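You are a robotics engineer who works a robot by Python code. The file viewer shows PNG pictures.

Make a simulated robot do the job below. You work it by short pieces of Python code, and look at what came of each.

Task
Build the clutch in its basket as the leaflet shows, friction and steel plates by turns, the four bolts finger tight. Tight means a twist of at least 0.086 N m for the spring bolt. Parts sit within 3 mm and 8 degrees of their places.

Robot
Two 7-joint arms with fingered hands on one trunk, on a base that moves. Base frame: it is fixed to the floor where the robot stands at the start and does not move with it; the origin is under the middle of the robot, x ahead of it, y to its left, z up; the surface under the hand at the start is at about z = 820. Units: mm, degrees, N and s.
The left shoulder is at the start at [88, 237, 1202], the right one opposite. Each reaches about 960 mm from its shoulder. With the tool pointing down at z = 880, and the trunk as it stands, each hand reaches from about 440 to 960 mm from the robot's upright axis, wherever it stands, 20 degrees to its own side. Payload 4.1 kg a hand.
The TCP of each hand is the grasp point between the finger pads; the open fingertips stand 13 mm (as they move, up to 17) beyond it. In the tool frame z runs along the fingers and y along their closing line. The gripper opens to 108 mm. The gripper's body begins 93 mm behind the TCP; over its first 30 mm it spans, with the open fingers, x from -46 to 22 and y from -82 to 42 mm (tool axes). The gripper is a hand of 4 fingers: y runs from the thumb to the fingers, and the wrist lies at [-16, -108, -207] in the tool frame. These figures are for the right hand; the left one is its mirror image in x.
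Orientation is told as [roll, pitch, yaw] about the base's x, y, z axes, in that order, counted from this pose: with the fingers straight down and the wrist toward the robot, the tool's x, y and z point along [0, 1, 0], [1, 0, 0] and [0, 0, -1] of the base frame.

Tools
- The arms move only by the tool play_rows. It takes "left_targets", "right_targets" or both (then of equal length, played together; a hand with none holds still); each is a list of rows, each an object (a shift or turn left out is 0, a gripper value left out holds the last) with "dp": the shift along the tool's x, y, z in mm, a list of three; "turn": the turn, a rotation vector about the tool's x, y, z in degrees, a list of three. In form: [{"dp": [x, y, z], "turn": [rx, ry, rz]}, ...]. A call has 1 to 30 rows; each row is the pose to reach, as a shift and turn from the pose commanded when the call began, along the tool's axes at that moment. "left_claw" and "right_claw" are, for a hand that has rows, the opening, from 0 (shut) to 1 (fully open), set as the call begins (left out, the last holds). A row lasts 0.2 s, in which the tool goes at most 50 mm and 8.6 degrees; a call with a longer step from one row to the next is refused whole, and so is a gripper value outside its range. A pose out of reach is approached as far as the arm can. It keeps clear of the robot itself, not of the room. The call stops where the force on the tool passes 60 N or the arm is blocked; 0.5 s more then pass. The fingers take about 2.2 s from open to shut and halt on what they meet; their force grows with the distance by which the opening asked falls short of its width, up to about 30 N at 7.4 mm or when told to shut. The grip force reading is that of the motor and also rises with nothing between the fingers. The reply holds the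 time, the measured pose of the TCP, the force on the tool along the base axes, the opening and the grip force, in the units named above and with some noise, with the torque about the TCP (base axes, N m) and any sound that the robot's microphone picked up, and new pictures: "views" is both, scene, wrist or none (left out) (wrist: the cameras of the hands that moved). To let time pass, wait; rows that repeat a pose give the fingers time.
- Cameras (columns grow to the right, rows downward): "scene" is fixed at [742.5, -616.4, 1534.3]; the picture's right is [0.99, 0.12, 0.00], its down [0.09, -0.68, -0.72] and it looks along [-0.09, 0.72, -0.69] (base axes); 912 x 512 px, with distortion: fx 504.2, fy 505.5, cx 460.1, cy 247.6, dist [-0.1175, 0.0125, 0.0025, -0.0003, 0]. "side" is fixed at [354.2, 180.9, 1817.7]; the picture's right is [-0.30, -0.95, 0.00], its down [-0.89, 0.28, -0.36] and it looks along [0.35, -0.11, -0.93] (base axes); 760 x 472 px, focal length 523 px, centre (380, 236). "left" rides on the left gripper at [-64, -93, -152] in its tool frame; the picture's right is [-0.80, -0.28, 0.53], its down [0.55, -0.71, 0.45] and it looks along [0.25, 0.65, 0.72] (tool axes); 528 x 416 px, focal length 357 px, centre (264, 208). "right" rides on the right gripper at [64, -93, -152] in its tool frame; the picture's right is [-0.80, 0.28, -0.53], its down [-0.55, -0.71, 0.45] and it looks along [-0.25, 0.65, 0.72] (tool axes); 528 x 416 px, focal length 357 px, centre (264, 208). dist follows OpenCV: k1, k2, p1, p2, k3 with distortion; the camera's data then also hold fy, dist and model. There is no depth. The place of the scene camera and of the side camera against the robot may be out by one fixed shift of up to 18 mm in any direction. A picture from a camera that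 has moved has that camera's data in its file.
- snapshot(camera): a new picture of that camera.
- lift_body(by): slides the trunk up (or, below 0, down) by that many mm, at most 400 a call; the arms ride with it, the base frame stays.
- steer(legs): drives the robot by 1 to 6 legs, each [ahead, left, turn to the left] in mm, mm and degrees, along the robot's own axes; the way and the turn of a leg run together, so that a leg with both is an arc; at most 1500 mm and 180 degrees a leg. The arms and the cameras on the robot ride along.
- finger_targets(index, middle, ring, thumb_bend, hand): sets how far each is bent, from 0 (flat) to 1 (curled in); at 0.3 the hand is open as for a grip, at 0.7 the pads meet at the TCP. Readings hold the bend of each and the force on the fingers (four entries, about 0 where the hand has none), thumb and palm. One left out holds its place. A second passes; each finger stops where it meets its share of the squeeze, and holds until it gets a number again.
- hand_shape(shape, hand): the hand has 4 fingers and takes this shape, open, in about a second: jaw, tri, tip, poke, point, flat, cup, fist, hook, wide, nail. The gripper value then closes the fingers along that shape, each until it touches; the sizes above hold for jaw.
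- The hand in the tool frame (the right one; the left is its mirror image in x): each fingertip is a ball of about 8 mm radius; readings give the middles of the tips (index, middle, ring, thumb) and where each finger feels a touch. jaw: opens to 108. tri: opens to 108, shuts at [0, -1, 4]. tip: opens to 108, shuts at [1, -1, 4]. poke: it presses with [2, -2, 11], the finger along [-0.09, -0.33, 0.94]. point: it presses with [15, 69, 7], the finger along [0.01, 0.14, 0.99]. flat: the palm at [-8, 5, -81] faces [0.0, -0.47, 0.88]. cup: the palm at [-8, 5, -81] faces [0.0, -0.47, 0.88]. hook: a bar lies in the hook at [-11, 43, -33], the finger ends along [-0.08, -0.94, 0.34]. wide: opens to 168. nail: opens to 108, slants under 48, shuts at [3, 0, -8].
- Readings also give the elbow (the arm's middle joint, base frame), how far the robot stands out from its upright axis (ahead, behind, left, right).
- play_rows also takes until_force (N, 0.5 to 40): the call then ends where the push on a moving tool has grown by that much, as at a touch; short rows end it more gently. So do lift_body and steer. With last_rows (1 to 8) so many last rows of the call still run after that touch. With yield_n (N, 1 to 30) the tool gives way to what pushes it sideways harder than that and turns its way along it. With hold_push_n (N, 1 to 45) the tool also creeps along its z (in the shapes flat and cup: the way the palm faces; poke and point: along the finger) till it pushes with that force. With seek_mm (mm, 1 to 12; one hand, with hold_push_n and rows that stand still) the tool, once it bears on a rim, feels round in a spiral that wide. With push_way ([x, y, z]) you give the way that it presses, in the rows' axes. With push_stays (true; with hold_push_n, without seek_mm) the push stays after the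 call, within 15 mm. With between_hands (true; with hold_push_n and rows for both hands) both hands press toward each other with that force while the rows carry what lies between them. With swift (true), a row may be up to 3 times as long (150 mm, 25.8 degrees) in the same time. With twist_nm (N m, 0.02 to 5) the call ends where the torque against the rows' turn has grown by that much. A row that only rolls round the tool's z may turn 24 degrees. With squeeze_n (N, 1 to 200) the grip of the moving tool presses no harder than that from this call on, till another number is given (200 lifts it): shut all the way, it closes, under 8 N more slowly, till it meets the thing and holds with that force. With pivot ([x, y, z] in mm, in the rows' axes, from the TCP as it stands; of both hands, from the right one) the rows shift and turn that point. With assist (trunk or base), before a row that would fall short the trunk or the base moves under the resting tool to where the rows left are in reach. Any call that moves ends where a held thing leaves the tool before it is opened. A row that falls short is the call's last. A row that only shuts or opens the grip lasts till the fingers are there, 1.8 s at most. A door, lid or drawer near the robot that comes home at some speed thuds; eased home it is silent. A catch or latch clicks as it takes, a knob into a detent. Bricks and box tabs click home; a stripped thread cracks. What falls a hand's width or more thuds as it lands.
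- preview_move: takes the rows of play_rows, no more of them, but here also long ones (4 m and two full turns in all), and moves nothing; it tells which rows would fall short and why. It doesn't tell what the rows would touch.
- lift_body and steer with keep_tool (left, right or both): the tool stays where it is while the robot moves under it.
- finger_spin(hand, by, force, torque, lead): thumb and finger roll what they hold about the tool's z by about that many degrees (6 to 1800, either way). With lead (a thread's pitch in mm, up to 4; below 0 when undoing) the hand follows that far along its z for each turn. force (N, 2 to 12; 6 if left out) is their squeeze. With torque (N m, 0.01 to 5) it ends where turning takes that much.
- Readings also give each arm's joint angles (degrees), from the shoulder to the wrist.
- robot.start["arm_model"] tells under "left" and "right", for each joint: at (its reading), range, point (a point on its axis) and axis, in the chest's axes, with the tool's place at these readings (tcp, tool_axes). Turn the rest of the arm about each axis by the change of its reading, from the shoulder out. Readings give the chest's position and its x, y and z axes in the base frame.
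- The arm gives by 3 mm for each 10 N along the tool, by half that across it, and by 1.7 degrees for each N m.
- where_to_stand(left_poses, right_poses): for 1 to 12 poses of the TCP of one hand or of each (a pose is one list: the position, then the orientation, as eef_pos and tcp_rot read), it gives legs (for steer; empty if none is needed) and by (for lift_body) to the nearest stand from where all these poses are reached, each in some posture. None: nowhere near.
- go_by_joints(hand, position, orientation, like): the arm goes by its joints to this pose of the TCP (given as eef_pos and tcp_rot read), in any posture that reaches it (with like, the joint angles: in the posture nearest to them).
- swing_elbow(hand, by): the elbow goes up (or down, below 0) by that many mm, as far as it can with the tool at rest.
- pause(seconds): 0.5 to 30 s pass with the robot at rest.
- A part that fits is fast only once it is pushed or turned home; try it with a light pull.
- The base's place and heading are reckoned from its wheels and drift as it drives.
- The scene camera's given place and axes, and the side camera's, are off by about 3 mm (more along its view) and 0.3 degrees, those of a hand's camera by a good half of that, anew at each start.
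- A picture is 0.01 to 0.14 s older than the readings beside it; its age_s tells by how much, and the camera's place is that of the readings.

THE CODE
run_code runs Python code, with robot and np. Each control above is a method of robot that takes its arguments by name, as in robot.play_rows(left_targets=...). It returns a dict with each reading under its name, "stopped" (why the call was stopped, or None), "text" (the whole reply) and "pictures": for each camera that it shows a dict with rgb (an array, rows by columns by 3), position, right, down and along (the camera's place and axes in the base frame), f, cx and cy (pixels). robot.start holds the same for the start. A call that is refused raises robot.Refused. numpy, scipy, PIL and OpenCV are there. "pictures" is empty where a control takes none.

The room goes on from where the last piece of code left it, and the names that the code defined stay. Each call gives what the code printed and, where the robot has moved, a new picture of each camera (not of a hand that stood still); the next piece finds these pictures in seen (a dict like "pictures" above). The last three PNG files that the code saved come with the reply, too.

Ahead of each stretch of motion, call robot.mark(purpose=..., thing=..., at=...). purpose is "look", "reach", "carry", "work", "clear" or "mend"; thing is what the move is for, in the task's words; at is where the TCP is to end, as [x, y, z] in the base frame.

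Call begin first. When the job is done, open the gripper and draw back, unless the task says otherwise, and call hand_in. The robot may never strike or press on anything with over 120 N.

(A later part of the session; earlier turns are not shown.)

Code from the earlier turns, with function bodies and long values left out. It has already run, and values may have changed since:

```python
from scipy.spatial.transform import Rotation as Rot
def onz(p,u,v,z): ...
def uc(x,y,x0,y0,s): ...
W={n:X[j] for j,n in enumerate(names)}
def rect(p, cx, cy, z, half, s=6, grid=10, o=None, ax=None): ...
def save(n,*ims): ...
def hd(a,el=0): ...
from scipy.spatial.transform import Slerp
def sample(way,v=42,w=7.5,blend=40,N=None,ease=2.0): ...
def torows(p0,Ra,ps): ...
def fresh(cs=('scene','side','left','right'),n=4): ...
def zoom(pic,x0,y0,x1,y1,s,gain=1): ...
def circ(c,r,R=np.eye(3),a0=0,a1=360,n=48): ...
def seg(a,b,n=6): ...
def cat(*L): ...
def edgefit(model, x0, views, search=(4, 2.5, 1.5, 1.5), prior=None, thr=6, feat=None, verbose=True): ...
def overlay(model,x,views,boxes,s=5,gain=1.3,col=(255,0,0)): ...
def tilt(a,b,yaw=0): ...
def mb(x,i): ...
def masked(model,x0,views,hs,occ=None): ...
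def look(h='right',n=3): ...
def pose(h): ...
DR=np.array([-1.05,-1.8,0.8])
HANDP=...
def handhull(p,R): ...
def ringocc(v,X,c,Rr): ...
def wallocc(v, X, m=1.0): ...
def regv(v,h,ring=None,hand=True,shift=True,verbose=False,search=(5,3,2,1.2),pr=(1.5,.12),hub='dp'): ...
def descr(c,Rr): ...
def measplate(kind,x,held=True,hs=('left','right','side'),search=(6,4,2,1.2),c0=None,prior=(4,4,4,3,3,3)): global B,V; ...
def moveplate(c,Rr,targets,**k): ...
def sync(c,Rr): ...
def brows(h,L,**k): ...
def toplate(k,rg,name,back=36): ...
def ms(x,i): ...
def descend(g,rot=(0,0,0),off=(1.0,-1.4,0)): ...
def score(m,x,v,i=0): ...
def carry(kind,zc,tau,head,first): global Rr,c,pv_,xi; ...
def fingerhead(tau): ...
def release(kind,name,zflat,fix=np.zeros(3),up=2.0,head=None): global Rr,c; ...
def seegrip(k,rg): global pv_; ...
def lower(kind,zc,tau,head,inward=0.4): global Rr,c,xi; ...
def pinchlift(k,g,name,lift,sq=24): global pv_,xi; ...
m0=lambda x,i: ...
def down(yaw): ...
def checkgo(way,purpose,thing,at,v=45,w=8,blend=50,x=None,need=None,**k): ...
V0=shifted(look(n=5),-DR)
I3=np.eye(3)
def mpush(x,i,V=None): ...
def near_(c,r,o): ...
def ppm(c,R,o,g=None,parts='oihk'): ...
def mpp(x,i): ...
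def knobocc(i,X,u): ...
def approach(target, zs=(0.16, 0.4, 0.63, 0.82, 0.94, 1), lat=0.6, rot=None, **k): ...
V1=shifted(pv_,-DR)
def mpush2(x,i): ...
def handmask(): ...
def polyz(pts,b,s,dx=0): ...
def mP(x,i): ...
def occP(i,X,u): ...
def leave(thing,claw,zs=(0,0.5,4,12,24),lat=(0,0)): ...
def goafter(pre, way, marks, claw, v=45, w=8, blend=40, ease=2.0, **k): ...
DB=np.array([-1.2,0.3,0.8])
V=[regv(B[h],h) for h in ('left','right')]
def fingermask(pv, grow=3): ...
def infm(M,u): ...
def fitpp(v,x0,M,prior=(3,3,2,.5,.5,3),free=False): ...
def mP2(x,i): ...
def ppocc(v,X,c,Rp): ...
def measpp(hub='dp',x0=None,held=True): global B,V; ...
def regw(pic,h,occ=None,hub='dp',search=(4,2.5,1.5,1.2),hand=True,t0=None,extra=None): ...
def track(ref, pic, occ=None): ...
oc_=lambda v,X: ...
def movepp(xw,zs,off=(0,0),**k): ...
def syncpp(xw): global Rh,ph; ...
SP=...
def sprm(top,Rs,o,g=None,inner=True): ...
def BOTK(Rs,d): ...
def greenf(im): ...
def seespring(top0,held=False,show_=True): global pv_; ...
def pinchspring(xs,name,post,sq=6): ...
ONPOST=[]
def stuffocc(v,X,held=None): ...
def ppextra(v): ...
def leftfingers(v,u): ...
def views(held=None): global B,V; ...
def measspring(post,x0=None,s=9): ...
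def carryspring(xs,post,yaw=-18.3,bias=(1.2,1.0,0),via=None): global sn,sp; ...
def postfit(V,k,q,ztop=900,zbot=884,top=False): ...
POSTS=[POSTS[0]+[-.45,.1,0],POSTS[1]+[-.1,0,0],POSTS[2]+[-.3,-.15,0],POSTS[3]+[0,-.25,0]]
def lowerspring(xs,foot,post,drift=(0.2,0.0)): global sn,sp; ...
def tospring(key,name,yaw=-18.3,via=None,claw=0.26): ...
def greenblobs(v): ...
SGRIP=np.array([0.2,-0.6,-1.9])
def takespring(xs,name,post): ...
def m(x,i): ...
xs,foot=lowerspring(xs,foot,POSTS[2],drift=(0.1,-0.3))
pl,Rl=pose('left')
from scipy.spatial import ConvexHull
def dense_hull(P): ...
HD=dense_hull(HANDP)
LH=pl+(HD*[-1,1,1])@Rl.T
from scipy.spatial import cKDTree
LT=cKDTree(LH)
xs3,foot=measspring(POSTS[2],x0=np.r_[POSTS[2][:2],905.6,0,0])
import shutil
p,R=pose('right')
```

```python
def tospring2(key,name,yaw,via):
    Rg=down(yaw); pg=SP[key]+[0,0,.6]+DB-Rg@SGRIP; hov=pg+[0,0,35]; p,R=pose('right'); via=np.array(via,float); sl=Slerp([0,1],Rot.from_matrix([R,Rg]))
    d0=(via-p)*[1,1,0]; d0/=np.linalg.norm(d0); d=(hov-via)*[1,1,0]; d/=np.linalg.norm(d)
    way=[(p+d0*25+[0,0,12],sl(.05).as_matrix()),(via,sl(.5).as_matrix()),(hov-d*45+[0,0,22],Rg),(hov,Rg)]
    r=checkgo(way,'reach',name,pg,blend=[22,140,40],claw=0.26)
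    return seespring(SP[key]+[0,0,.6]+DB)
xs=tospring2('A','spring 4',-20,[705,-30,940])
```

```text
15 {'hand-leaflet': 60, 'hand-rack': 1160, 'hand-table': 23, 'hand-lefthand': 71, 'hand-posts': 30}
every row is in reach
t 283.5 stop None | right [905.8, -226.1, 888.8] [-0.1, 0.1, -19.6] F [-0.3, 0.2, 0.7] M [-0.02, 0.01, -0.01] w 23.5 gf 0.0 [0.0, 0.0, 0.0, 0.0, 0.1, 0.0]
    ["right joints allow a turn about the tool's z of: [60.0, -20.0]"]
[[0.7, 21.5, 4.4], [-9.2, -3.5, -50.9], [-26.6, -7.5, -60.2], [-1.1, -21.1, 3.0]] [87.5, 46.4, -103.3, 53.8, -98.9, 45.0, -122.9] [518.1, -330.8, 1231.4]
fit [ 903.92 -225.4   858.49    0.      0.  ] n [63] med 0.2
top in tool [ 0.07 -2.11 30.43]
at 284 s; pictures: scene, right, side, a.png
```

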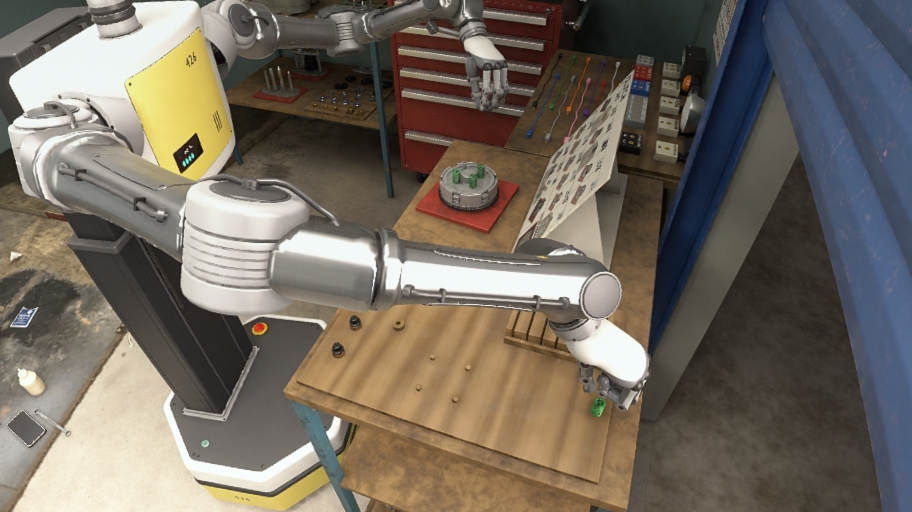

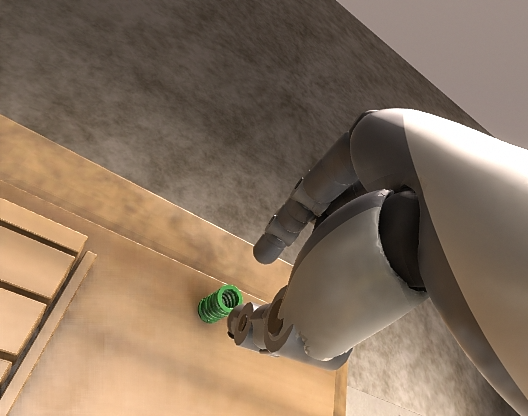

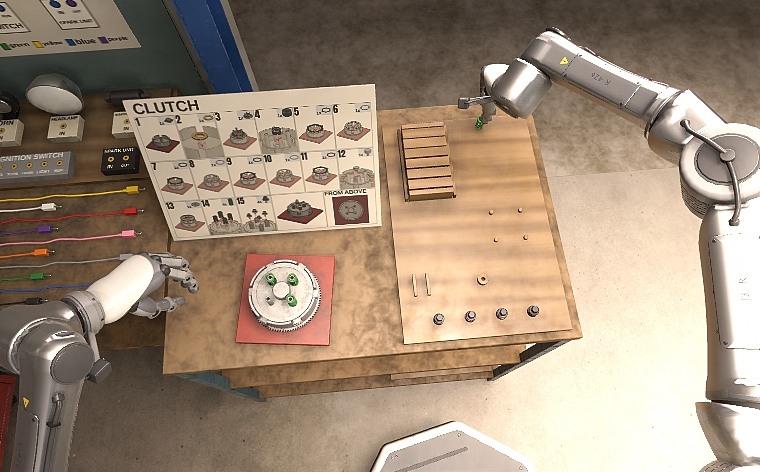

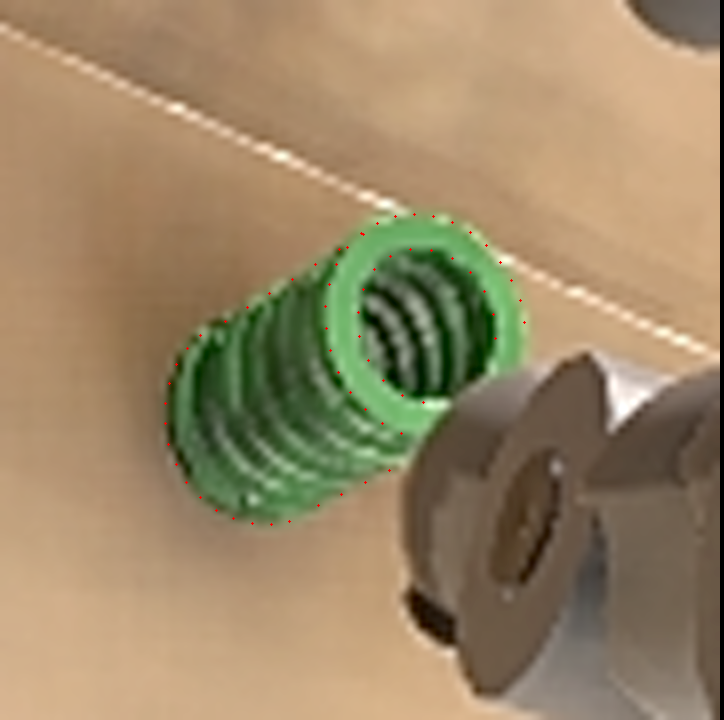

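```python
xs=takespring(xs,'spring 4',POSTS[3])
assert np.abs(xs[3:5]).max()<4
def carryspring2(xs,post,yaw,via,bias):
    global sp,sn
    p,R=pose('right'); sp=R.T@(xs[:3]-p); sn=R.T@tilt(xs[3],xs[4])[:,2]; via=np.array(via,float)
    R0=down(yaw); n=R0@sn; ax=np.cross(n,[0,0,1]); Rg=Rot.from_rotvec(ax).as_matrix()@R0
    hov=post+DR+bias+[0,0,7+28.3]-Rg@sp; d0=(via-p)*[1,1,0]; d0/=np.linalg.norm(d0); d=(hov-via)*[1,1,0]; d/=np.linalg.norm(d); sl=Slerp([0,1],Rot.from_matrix([R,Rg]))
    way=[(np.r_[(p+d0*45)[:2],hov[2]],sl(.0).as_matrix()),(via,sl(.35).as_matrix()),(hov-d*6+[0,0,17],Rg),(hov,Rg)]
    r=checkgo(way,None,'',hov,v=45,blend=[40,140,14],hold=1)
    return measspring(post)
xs,foot=carryspring2(xs,POSTS[3],2,[690,-30,952],(1.0,0.8,0.8))
```

```text
t 285.0 stop None | right [905.5, -225.8, 858.2] [-0.1, 0.1, -19.6] F [0.4, 0.6, -0.1] M [-0.02, -0.01, 0.0] w 23.5 gf 0.0 [0.1, 0.1, 0.1, 0.0, 0.1, 0.0]
    ["right joints allow a turn about the tool's z of: [60.0, -20.0]"]
fit [ 904.39 -225.64  858.26   -0.01   -0.01] n [68] med 0.17
top in tool [-0.33 -0.89 -0.36]
d [-0.53 -0.29  2.14]
t 286.1 stop None | right [904.5, -226.1, 855.7] [-0.1, 0.1, -19.6] F [-0.1, 0.8, 1.2] M [-0.02, -0.01, 0.01] w 14.7 gf 5.8 [5.9, 0.0, 0.0, 0.0, 5.9, 0.1]
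    ["right joints allow a turn about the tool's z of: [60.0, -20.0]"]
[[1.5, 12.4, 3.7], [-9.3, -3.7, -53.4], [-27.4, -7.5, -63.1], [0.8, -16.3, 2.8]]
t 287.4 stop None | right [904.4, -227.2, 891.3] [-0.1, 0.1, -19.6] F [0.1, 0.6, 0.3] M [0.0, 0.02, 0.0] w 12.8 gf 5.8 [5.4, 0.0, 0.0, 0.0, 5.3, 0.0]
    ["right joints allow a turn about the tool's z of: [60.0, -20.0]"]
fit [ 903.76 -226.    892.86    0.39   -0.97] n [47] med 0.11
top in tool [ 0.31 -0.97 -1.85]
16 {'hand-leaflet': 73, 'hand-rack': 1154, 'hand-table': 35, 'hand-lefthand': 58, 'hand-posts': 24}
every row is in reach
t 291.8 stop None | right [646.1, 293.4, 938.0] [-0.6, 0.9, 2.0] F [-0.2, -0.1, 0.0] M [0.0, -0.01, 0.05] w 12.8 gf 6.2 [5.0, 0.0, 0.0, 0.0, 4.9, 0.0]
    ["right joints allow a turn about the tool's z of: [50.0, -60.0]"]
[[1.7, 12.4, 3.8], [-9.3, -2.0, -63.5], [-28.8, -4.9, -70.7], [0.1, -14.8, 3.9]] [109.5, 5.0, -96.2, 71.3, -104.9, 67.8, -86.2] [513.2, -30.3, 1289.1]
reg [[-0.3, -2.8, 0.1], [-0.4, -1.0, -0.7]] [208, 221]
fit [644.55 294.17 938.93  -0.5    0.95] n [46, 46] med 0.22
top [  1.67   0.01 938.93] foot [  1.2   -0.24 910.63]
at 292 s; pictures: scene, right, side, a.png
```

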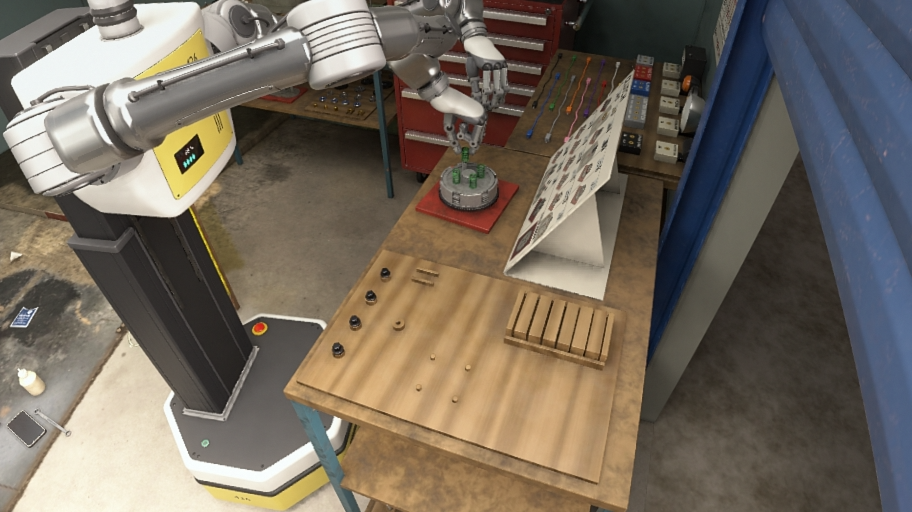

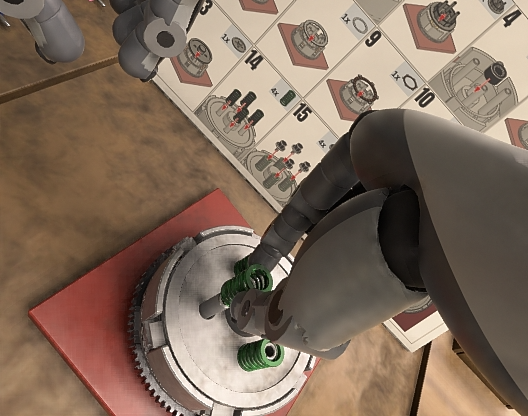

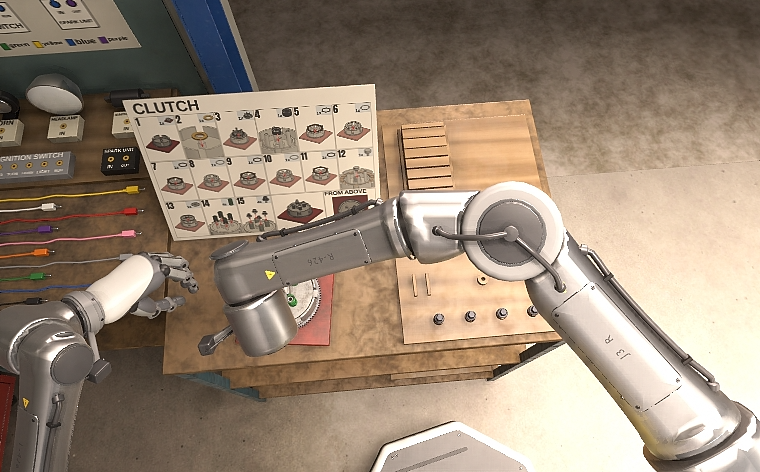

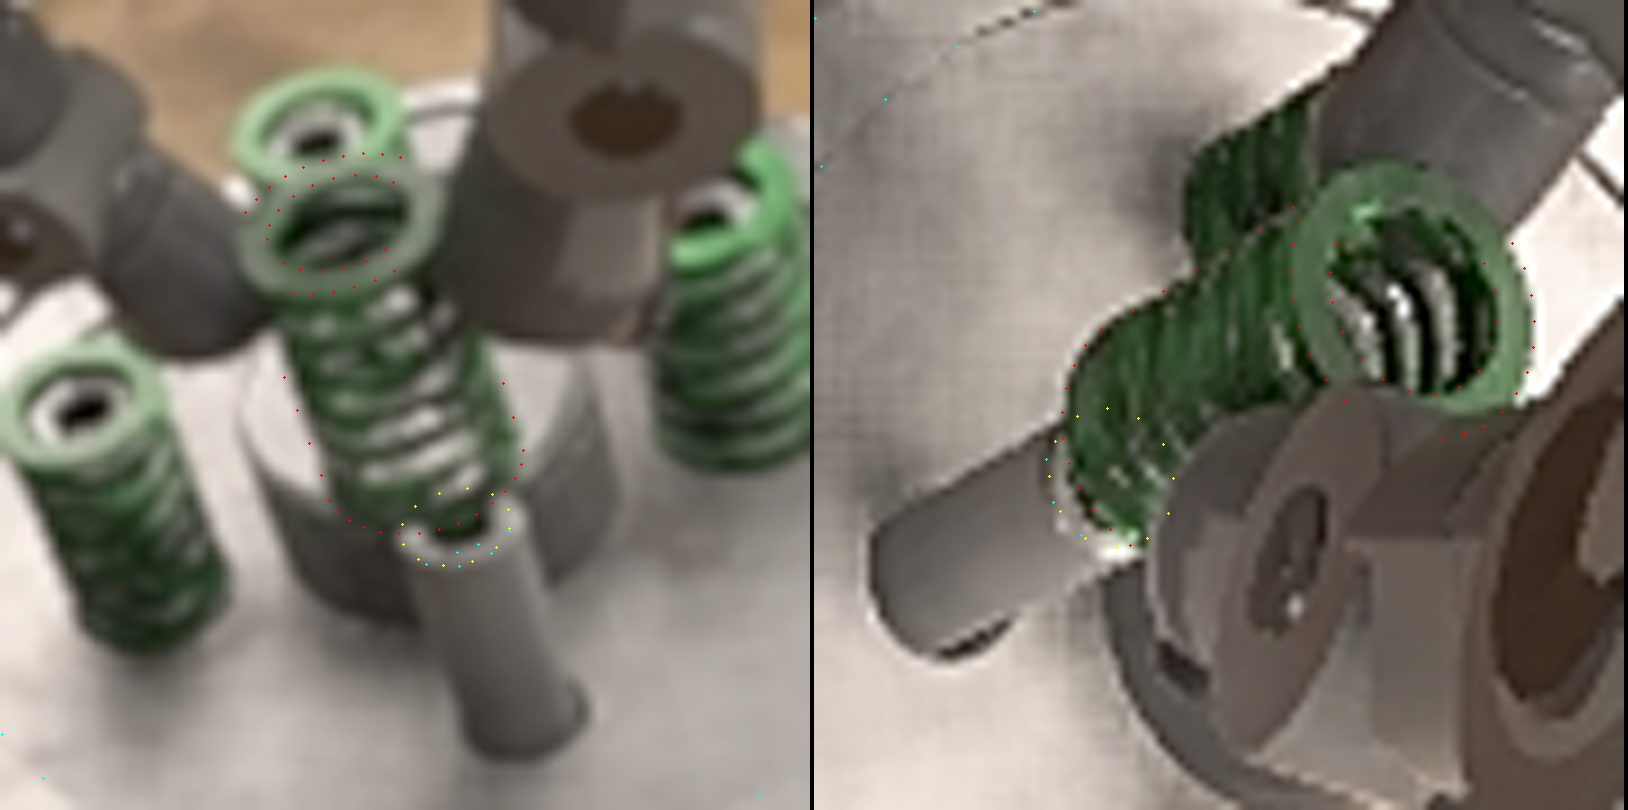

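```python
xs,foot=lowerspring(xs,foot,POSTS[3],drift=(0.0,-0.3))
```

```text
t 294.3 stop None | right [643.6, 293.3, 904.3] [-0.6, 0.9, 2.0] F [-1.0, 0.0, 1.9] M [0.01, -0.02, 0.05] w 13.6 gf 5.9 [5.7, 0.0, 0.1, 0.0, 5.9, 0.0]
    ["right joints allow a turn about the tool's z of: [50.0, -60.0]"]
moved [ -2.49   0.25 -33.44]
reg [[-0.3, -2.8, 0.1], [-0.1, -1.0, -0.9]] [162, 197]
fit [643.16 294.58 905.91  -0.25   1.71] n [47, 47] med 0.18
top [  0.28   0.42 905.91] foot [ -0.56   0.3  877.62]
at 294 s; pictures: scene, right, side, a.png
```

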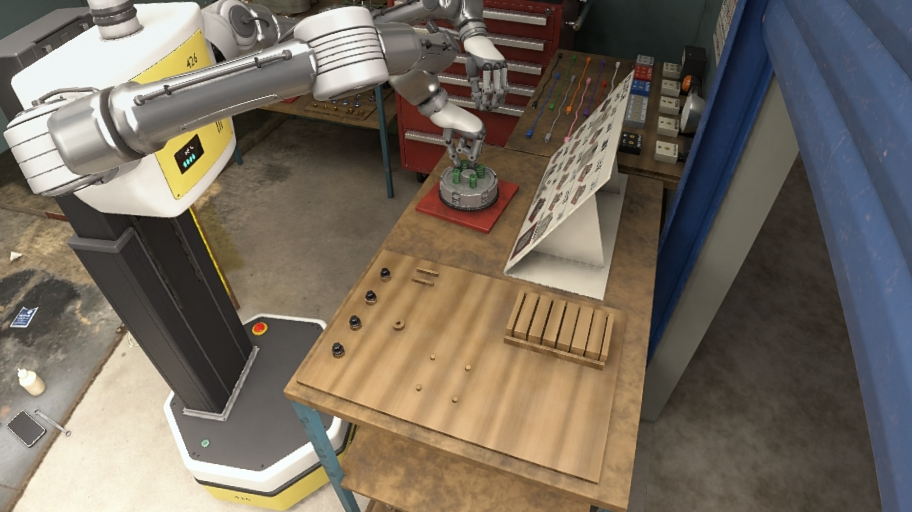

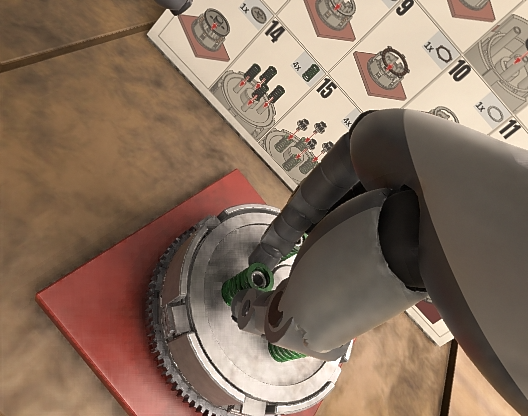

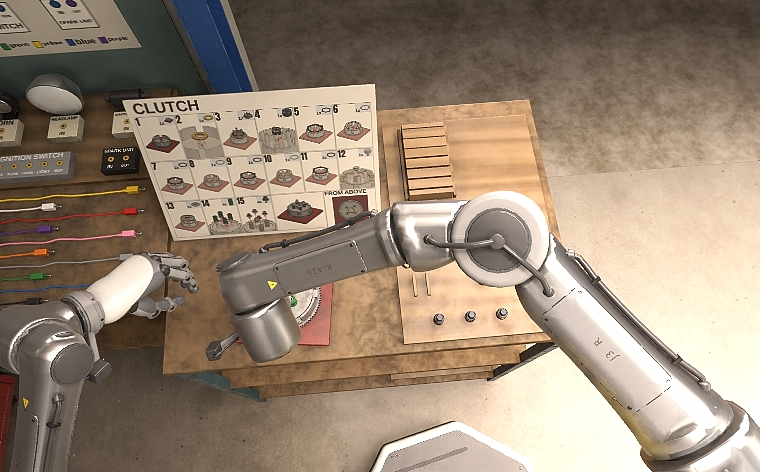

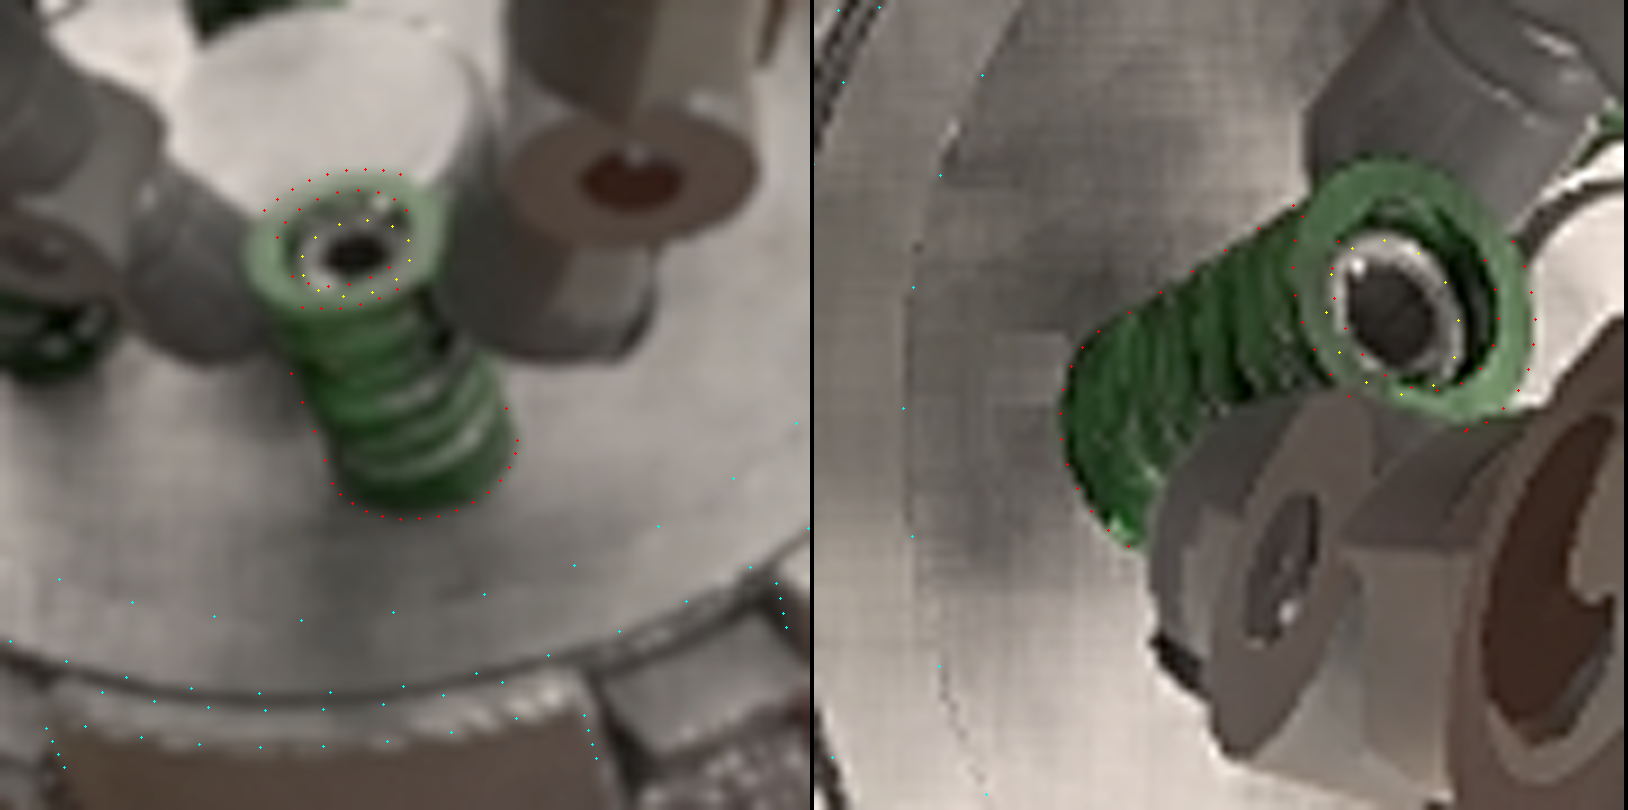

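```python
r=leave('spring 4',0.19,zs=(0,0.7,5,15,29)); ONPOST.append((POSTS[3],8.2,905.6))
xs4,foot=measspring(POSTS[3],x0=np.r_[POSTS[3][:2],905.6,0,0]); VREF=list(V)
S=fresh(('side','scene'),n=10)
ims=[rect(S['side'],*W[k][:2],850,13,s=14,grid=0) for k in ('b1','b2','b3','b4')]
save('b.png',*ims)
save('c.png',rect(V0,*(W['b2'][:2]+[0,2.5]),850,14,s=20,grid=0),rect(V1,*(W['b2'][:2]+[0,2.5]),850,14,s=20,grid=0),zoom(V1,95,378,165,416,8,1.6))
```

```text
t 296.4 stop None | right [643.2, 293.8, 931.8] [-0.6, 1.1, 1.9] F [0.2, 0.0, 0.3] M [-0.01, -0.04, 0.0] w 18.1 gf 0.1 [0.0, 0.1, 0.0, 0.0, 0.0, 0.1]
    ["right joints allow a turn about the tool's z of: [50.0, -60.0]"]
reg [[-0.4, -2.8, 0.1], [-1.5, -1.7, -1.4]] [191, 210]
fit [642.67 294.45 905.58  -0.71   0.02] n [79, 66] med 0.17
top [ -0.21   0.29 905.58] foot [ -0.22  -0.06 877.28]
at 296 s; pictures: scene, right, side, a.png, b.png, c.png
```

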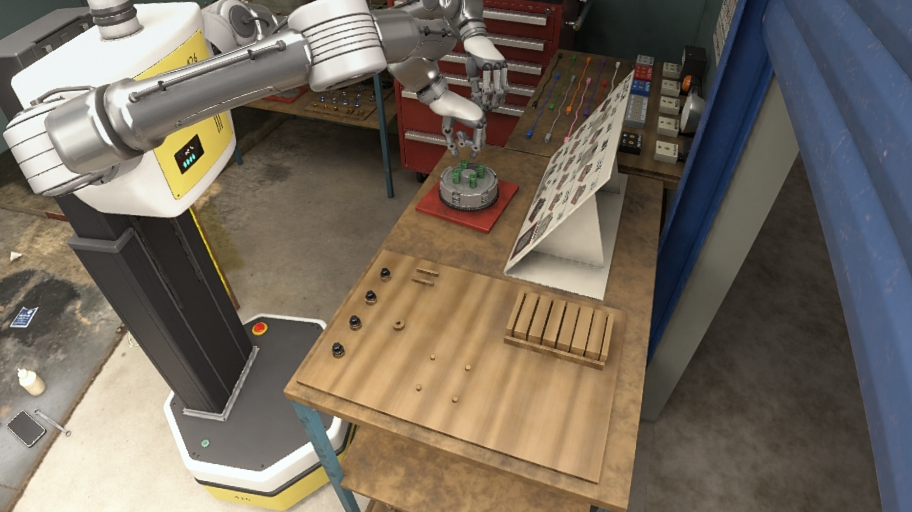

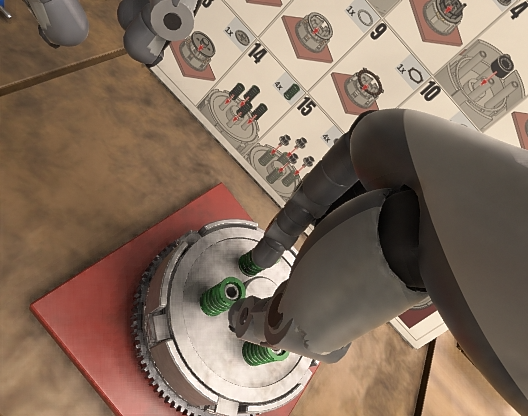

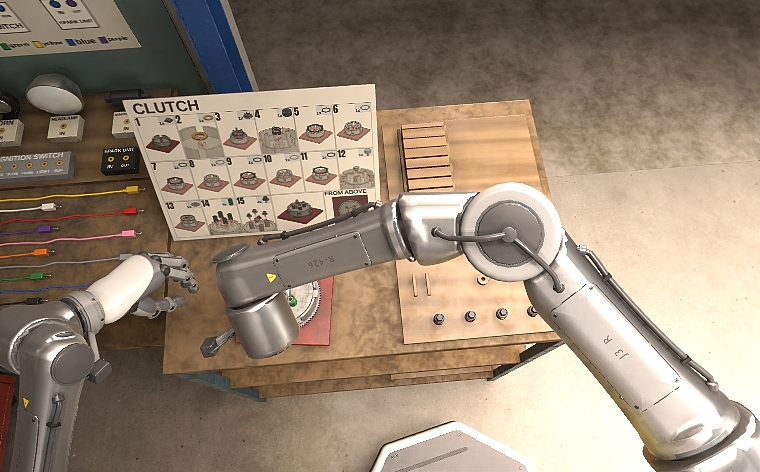

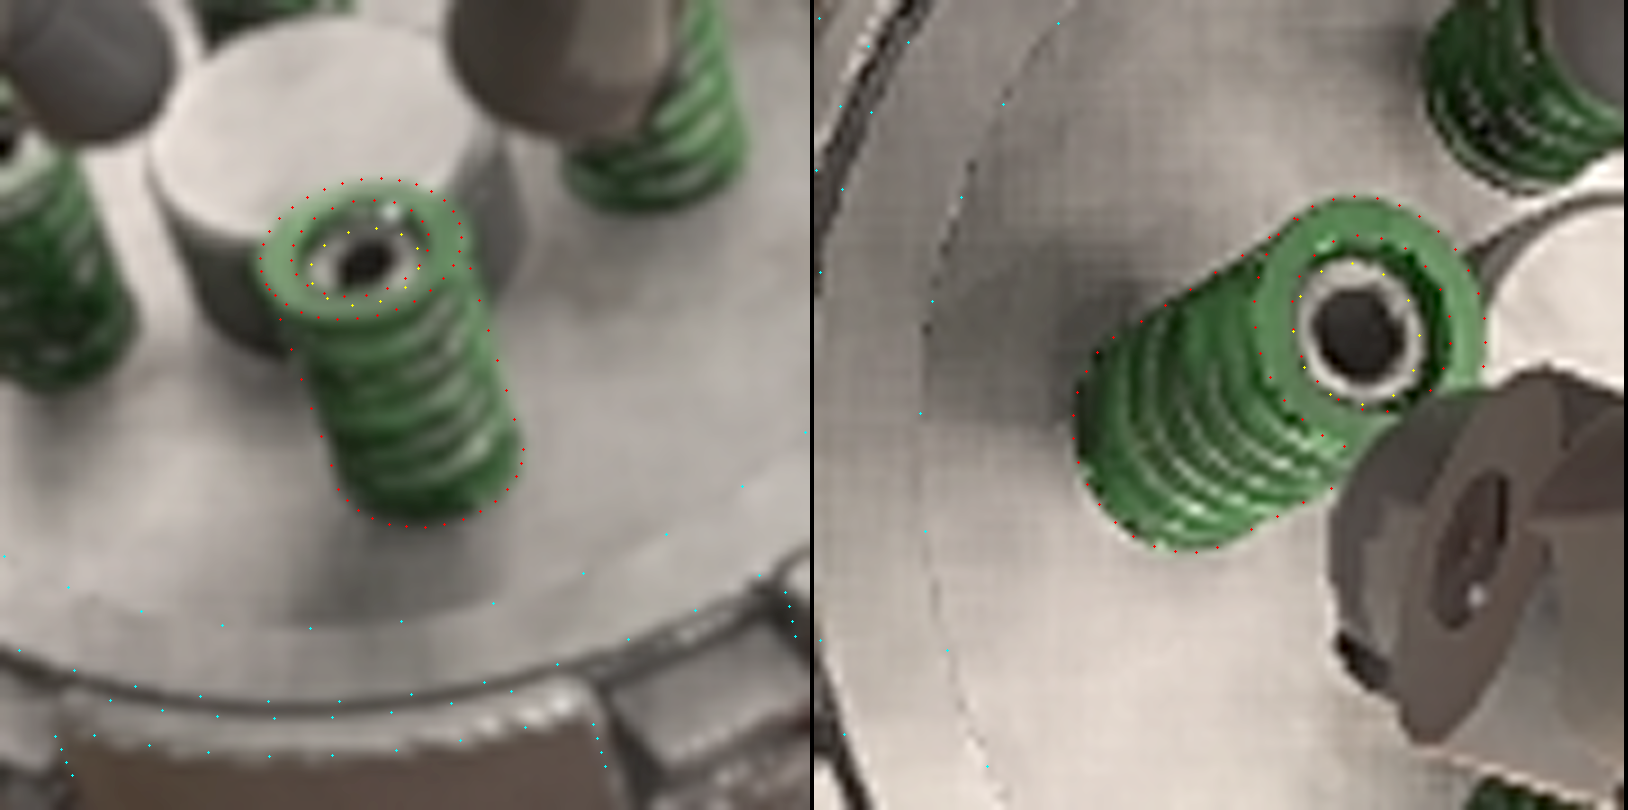

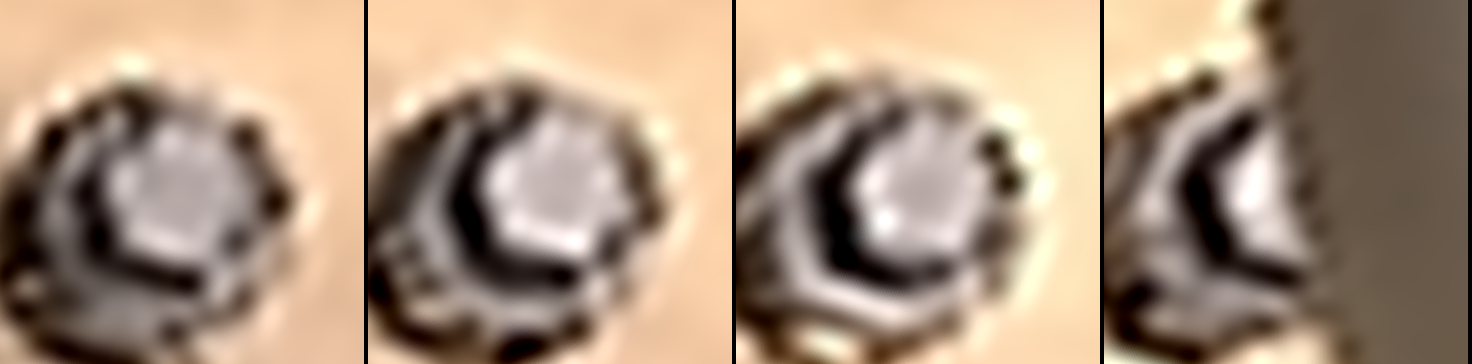

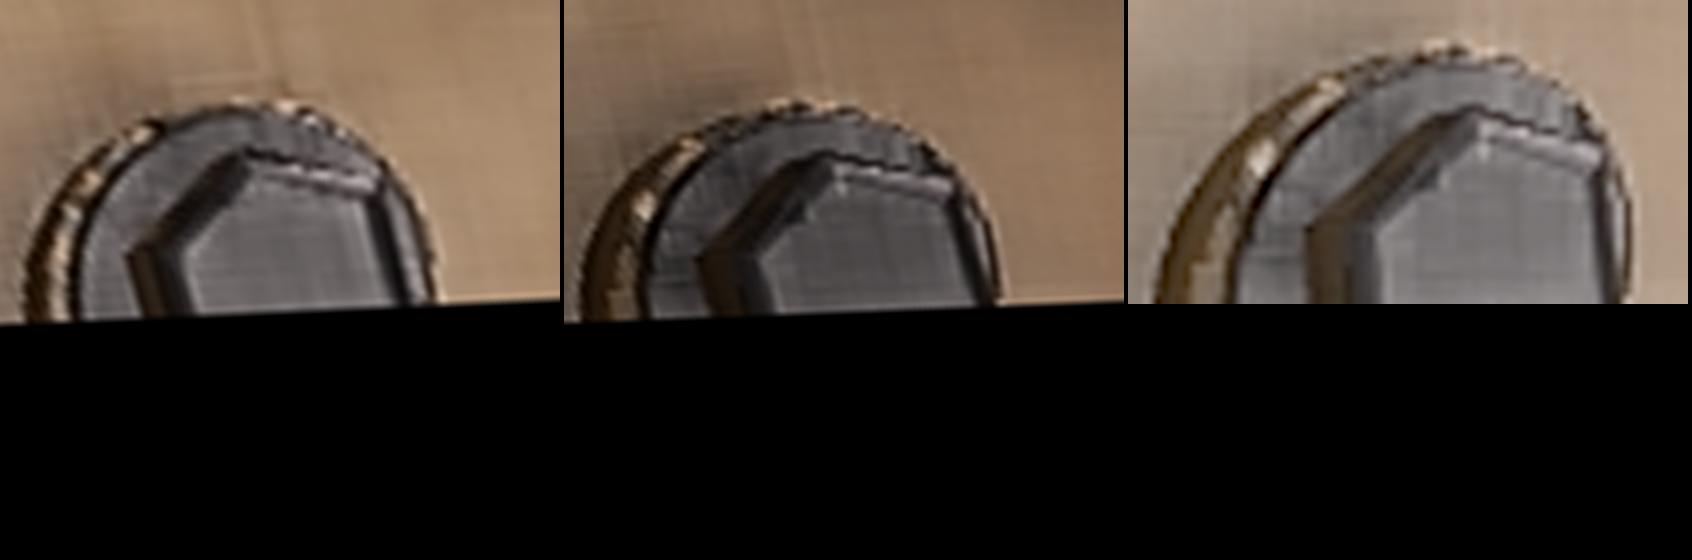

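```python
BO={k:np.r_[W[k][:2],850.5] for k in ('b1','b2','b3','b4')}
def tobolt(key,name,yaw=-13,claw=0.22,h=30,**k):
    Rg=down(yaw); pg=BO[key]+DB+[0,0,1]-Rg@[0.5,-0.6,0]; hov=pg+[0,0,h]; p,R=pose('right'); d=(hov-p)*[1,1,0]; d/=np.linalg.norm(d); sl=Slerp([0,1],Rot.from_matrix([R,Rg]))
    way=[(p+d*30+[0,0,12],sl(.08).as_matrix()),(hov-d*45+[0,0,24],Rg),(hov,Rg)]
    return checkgo(way,'reach',name,pg,blend=[25,40],claw=claw,**k)
r=tobolt('b1','bolt 1')
pv_=look(n=6); save('a.png',zoom(pv_,180,255,280,345,12,1.6))
```

```text
9 {'hand-leaflet': 177, 'hand-rack': 1012, 'hand-table': 13, 'hand-lefthand': 72, 'hand-posts': 23}
every row is in reach
t 298.7 stop None | right [530.8, 4.6, 881.7] [-0.2, -0.4, -12.8] F [0.2, 0.7, -0.6] M [0.01, 0.0, 0.02] w 19.8 gf 0.1 [0.1, 0.1, 0.0, 0.0, 0.1, 0.1]
    ["right joints allow a turn about the tool's z of: [270.0, -180.0]"]
[[0.3, 18.6, 5.3], [-9.7, -2.7, -51.7], [-27.3, -7.8, -59.2], [-0.6, -20.8, 4.2]] [107.0, 30.4, -109.7, 126.7, -122.8, 78.2, -40.5] [534.7, -195.6, 1323.3]
at 299 s; pictures: scene, right, side, a.png
```

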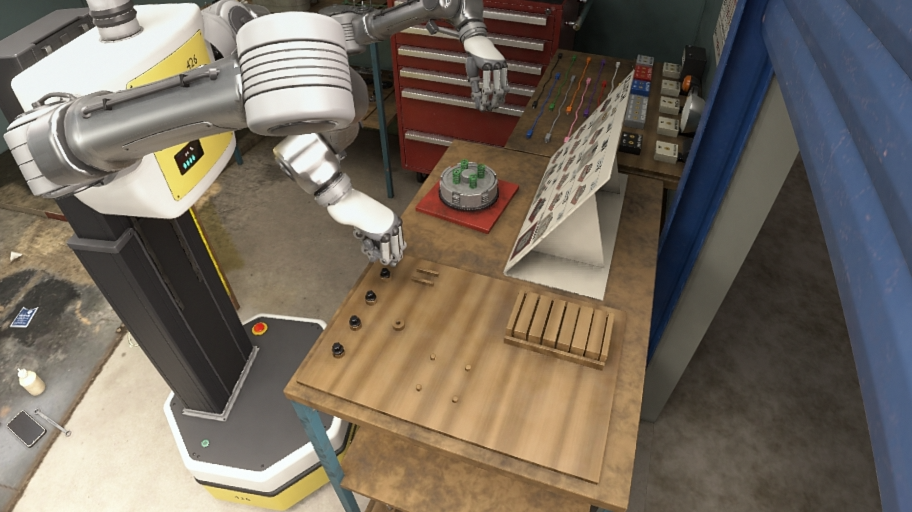

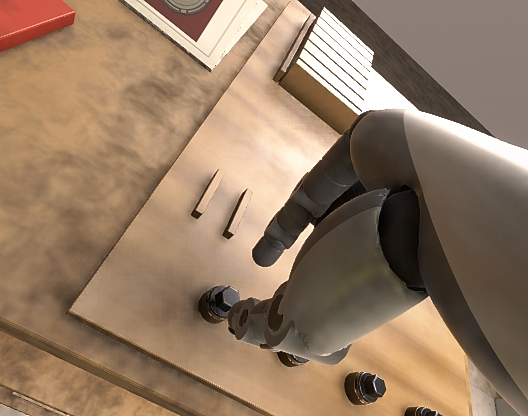

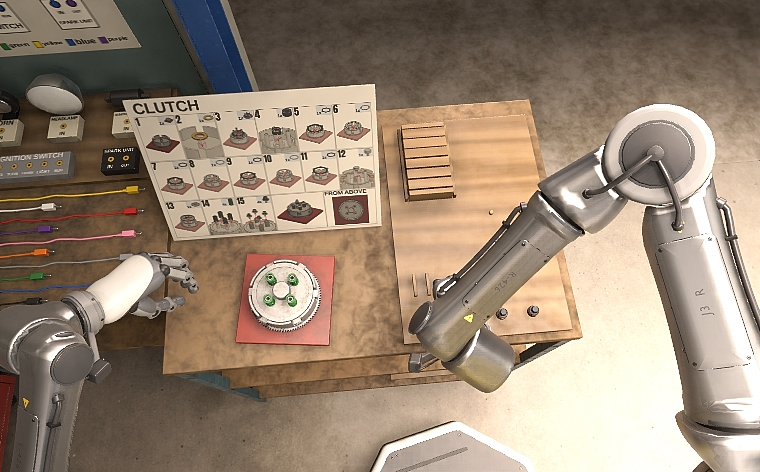

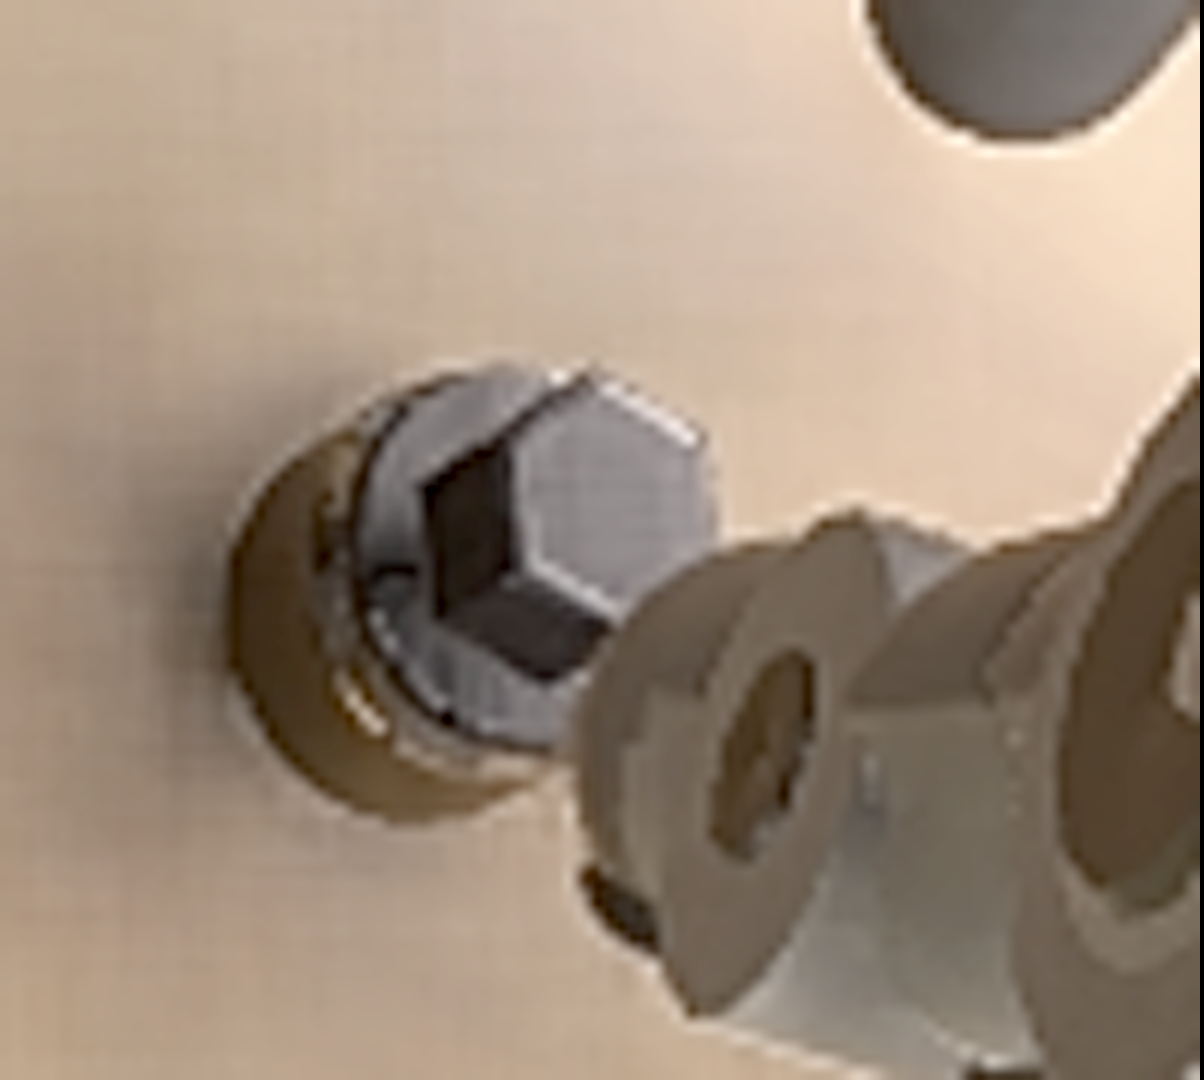

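```python
BG=dict(af=12,hh=8,rf=9.2,tf=1.5,ch=0.7,L=11,rs=2.7)
def nearidx(Rs,c,o,n,half):
    d=np.array(o)-c; a=np.degrees(np.arctan2(d@Rs[:,1],d@Rs[:,0])); return (int(round(a/360*n))+np.arange(-half,half+1))%n
def boltm(top,Rb,o,g=None,stem=False,vis=None):
    g=g or BG; top=np.array(top,float); up=Rb[:,2]; rc=g['af']/2/np.cos(np.pi/6); L=[]; o=np.array(o)
    C=[Rb@hd(30+60*k)*rc for k in range(6)]
    near=vis if vis is not None else [((o-top-(C[k]+C[(k+1)%6])/2)@(C[k]+C[(k+1)%6]))>0 for k in range(6)]
    for k in range(6):
        a,b=C[k],C[(k+1)%6]; L.append(seg(top+a-up*g['ch'],top+b-up*g['ch'],4))
        if near[k]: L.append(seg(top+a-up*g['hh'],top+b-up*g['hh'],4))
        if near[k]!=near[k-1]: L.append(seg(top+a-up*g['ch'],top+a-up*g['hh'],4))
    cf=top-up*g['hh']; k=nearidx(Rb,cf,o,36,12); X,T=circ(cf,g['rf'],Rb,n=36); L.append((X[k],T[k]))
    k=nearidx(Rb,cf,o,36,7); X,T=circ(cf-up*g['tf'],g['rf'],Rb,n=36); L.append((X[k],T[k]))
    return cat(*L)
def visfaces(top,Rb,o): 
    C=[Rb@hd(30+60*k) for k in range(6)]; return [((np.array(o)-top)@(C[k]+C[(k+1)%6]))>8 for k in range(6)]
p,R=pose('right'); FM=fingermask(pv_,1)
c1=onz(pv_,*uc(610,495,180,255,12),851); c3=onz(pv_,377,386,851); print(c1,c3)
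o=pv_['position']; vf=[visfaces(c,tilt(0,0,-13),o) for c in (c1,c3)]
def m(x,i):
    g=dict(af=x[0],hh=x[1],rf=x[2],tf=x[3],ch=.7); L=[]
    for j in range(2):
        c=np.array([x[8+2*j],x[9+2*j],x[4]]); L.append(boltm(c,tilt(0,0,x[7]),o,g,vis=vf[j]))
        for zz in (830.0,x[6]):
            k=nearidx(I3,(c1,c3)[j],o,32,7); X,T=circ([c[0],c[1],zz],x[5],n=32); L.append((X[k],T[k]))
    return cat(*L)
x0=np.r_[11.5,8,9.2,1.5,851,10.5,839.5,-13,c1[:2],c3[:2]]
FM2=[FM[0],FM[1],np.array([[262,290],[330,150],[528,100],[528,416],[425,300],[352,355],[330,366],[262,350]])]
mm=masked(m,x0,[pv_],['x'],lambda i,X,u:infm(FM2,u))
xb=edgefit(mm,x0,[pv_],search=(2.5,1.5,1.2,1),prior=[1,2,1,1,2,.5,1.5,3,2,2,2,2])
save('a.png',*overlay(mm,xb,[pv_,pv_],[(190,275,255,335),(335,360,400,416)],12,1.6))
```

```text
[529.5990837    4.55080481 851.        ] [ 501.63078418 -111.74853774  851.        ]
fit [  11.27    9.87    9.28    0.09  853.05   10.3   840.25  -10.34  528.86    4.92  502.07 -112.35] n [197] med 0.19
Traceback (most recent call last):
  File "code148", line 31, in <module>
    save('a.png',*overlay(mm,xb,[pv_,pv_],[(190,275,255,335),(335,360,400,416)],12,1.6))
                  ~~~~~~~^^^^^^^^^^^^^^^^^^^^^^^^^^^^^^^^^^^^^^^^^^^^^^^^^^^^^^^^^^^^^^
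  File "code24", line 35, in overlay
    im=zoom(v,*b,s,gain); drawp(im,v,model(x,i)[0],col,b[:2],s,1); ims.append(im)
                                     ~~~~~^^^^^
  File "code44", line 41, in mm
    X,T=model(x,i); return X[K[i]],T[K[i]]
                             ~^^^
IndexError: list index out of range
at 299 s; pictures: none, as the robot has not moved
```

```python
save('a.png',*[overlay(mm,xb,[pv_],[b],12,1.6)[0] for b in [(190,275,255,335),(335,360,400,416)]])
save('b.png',zoom(pv_,335,360,400,416,14,1.8),zoom(pv_,395,395,455,416,12,1.8))
```

```text
at 299 s; pictures: a.png, b.png
```

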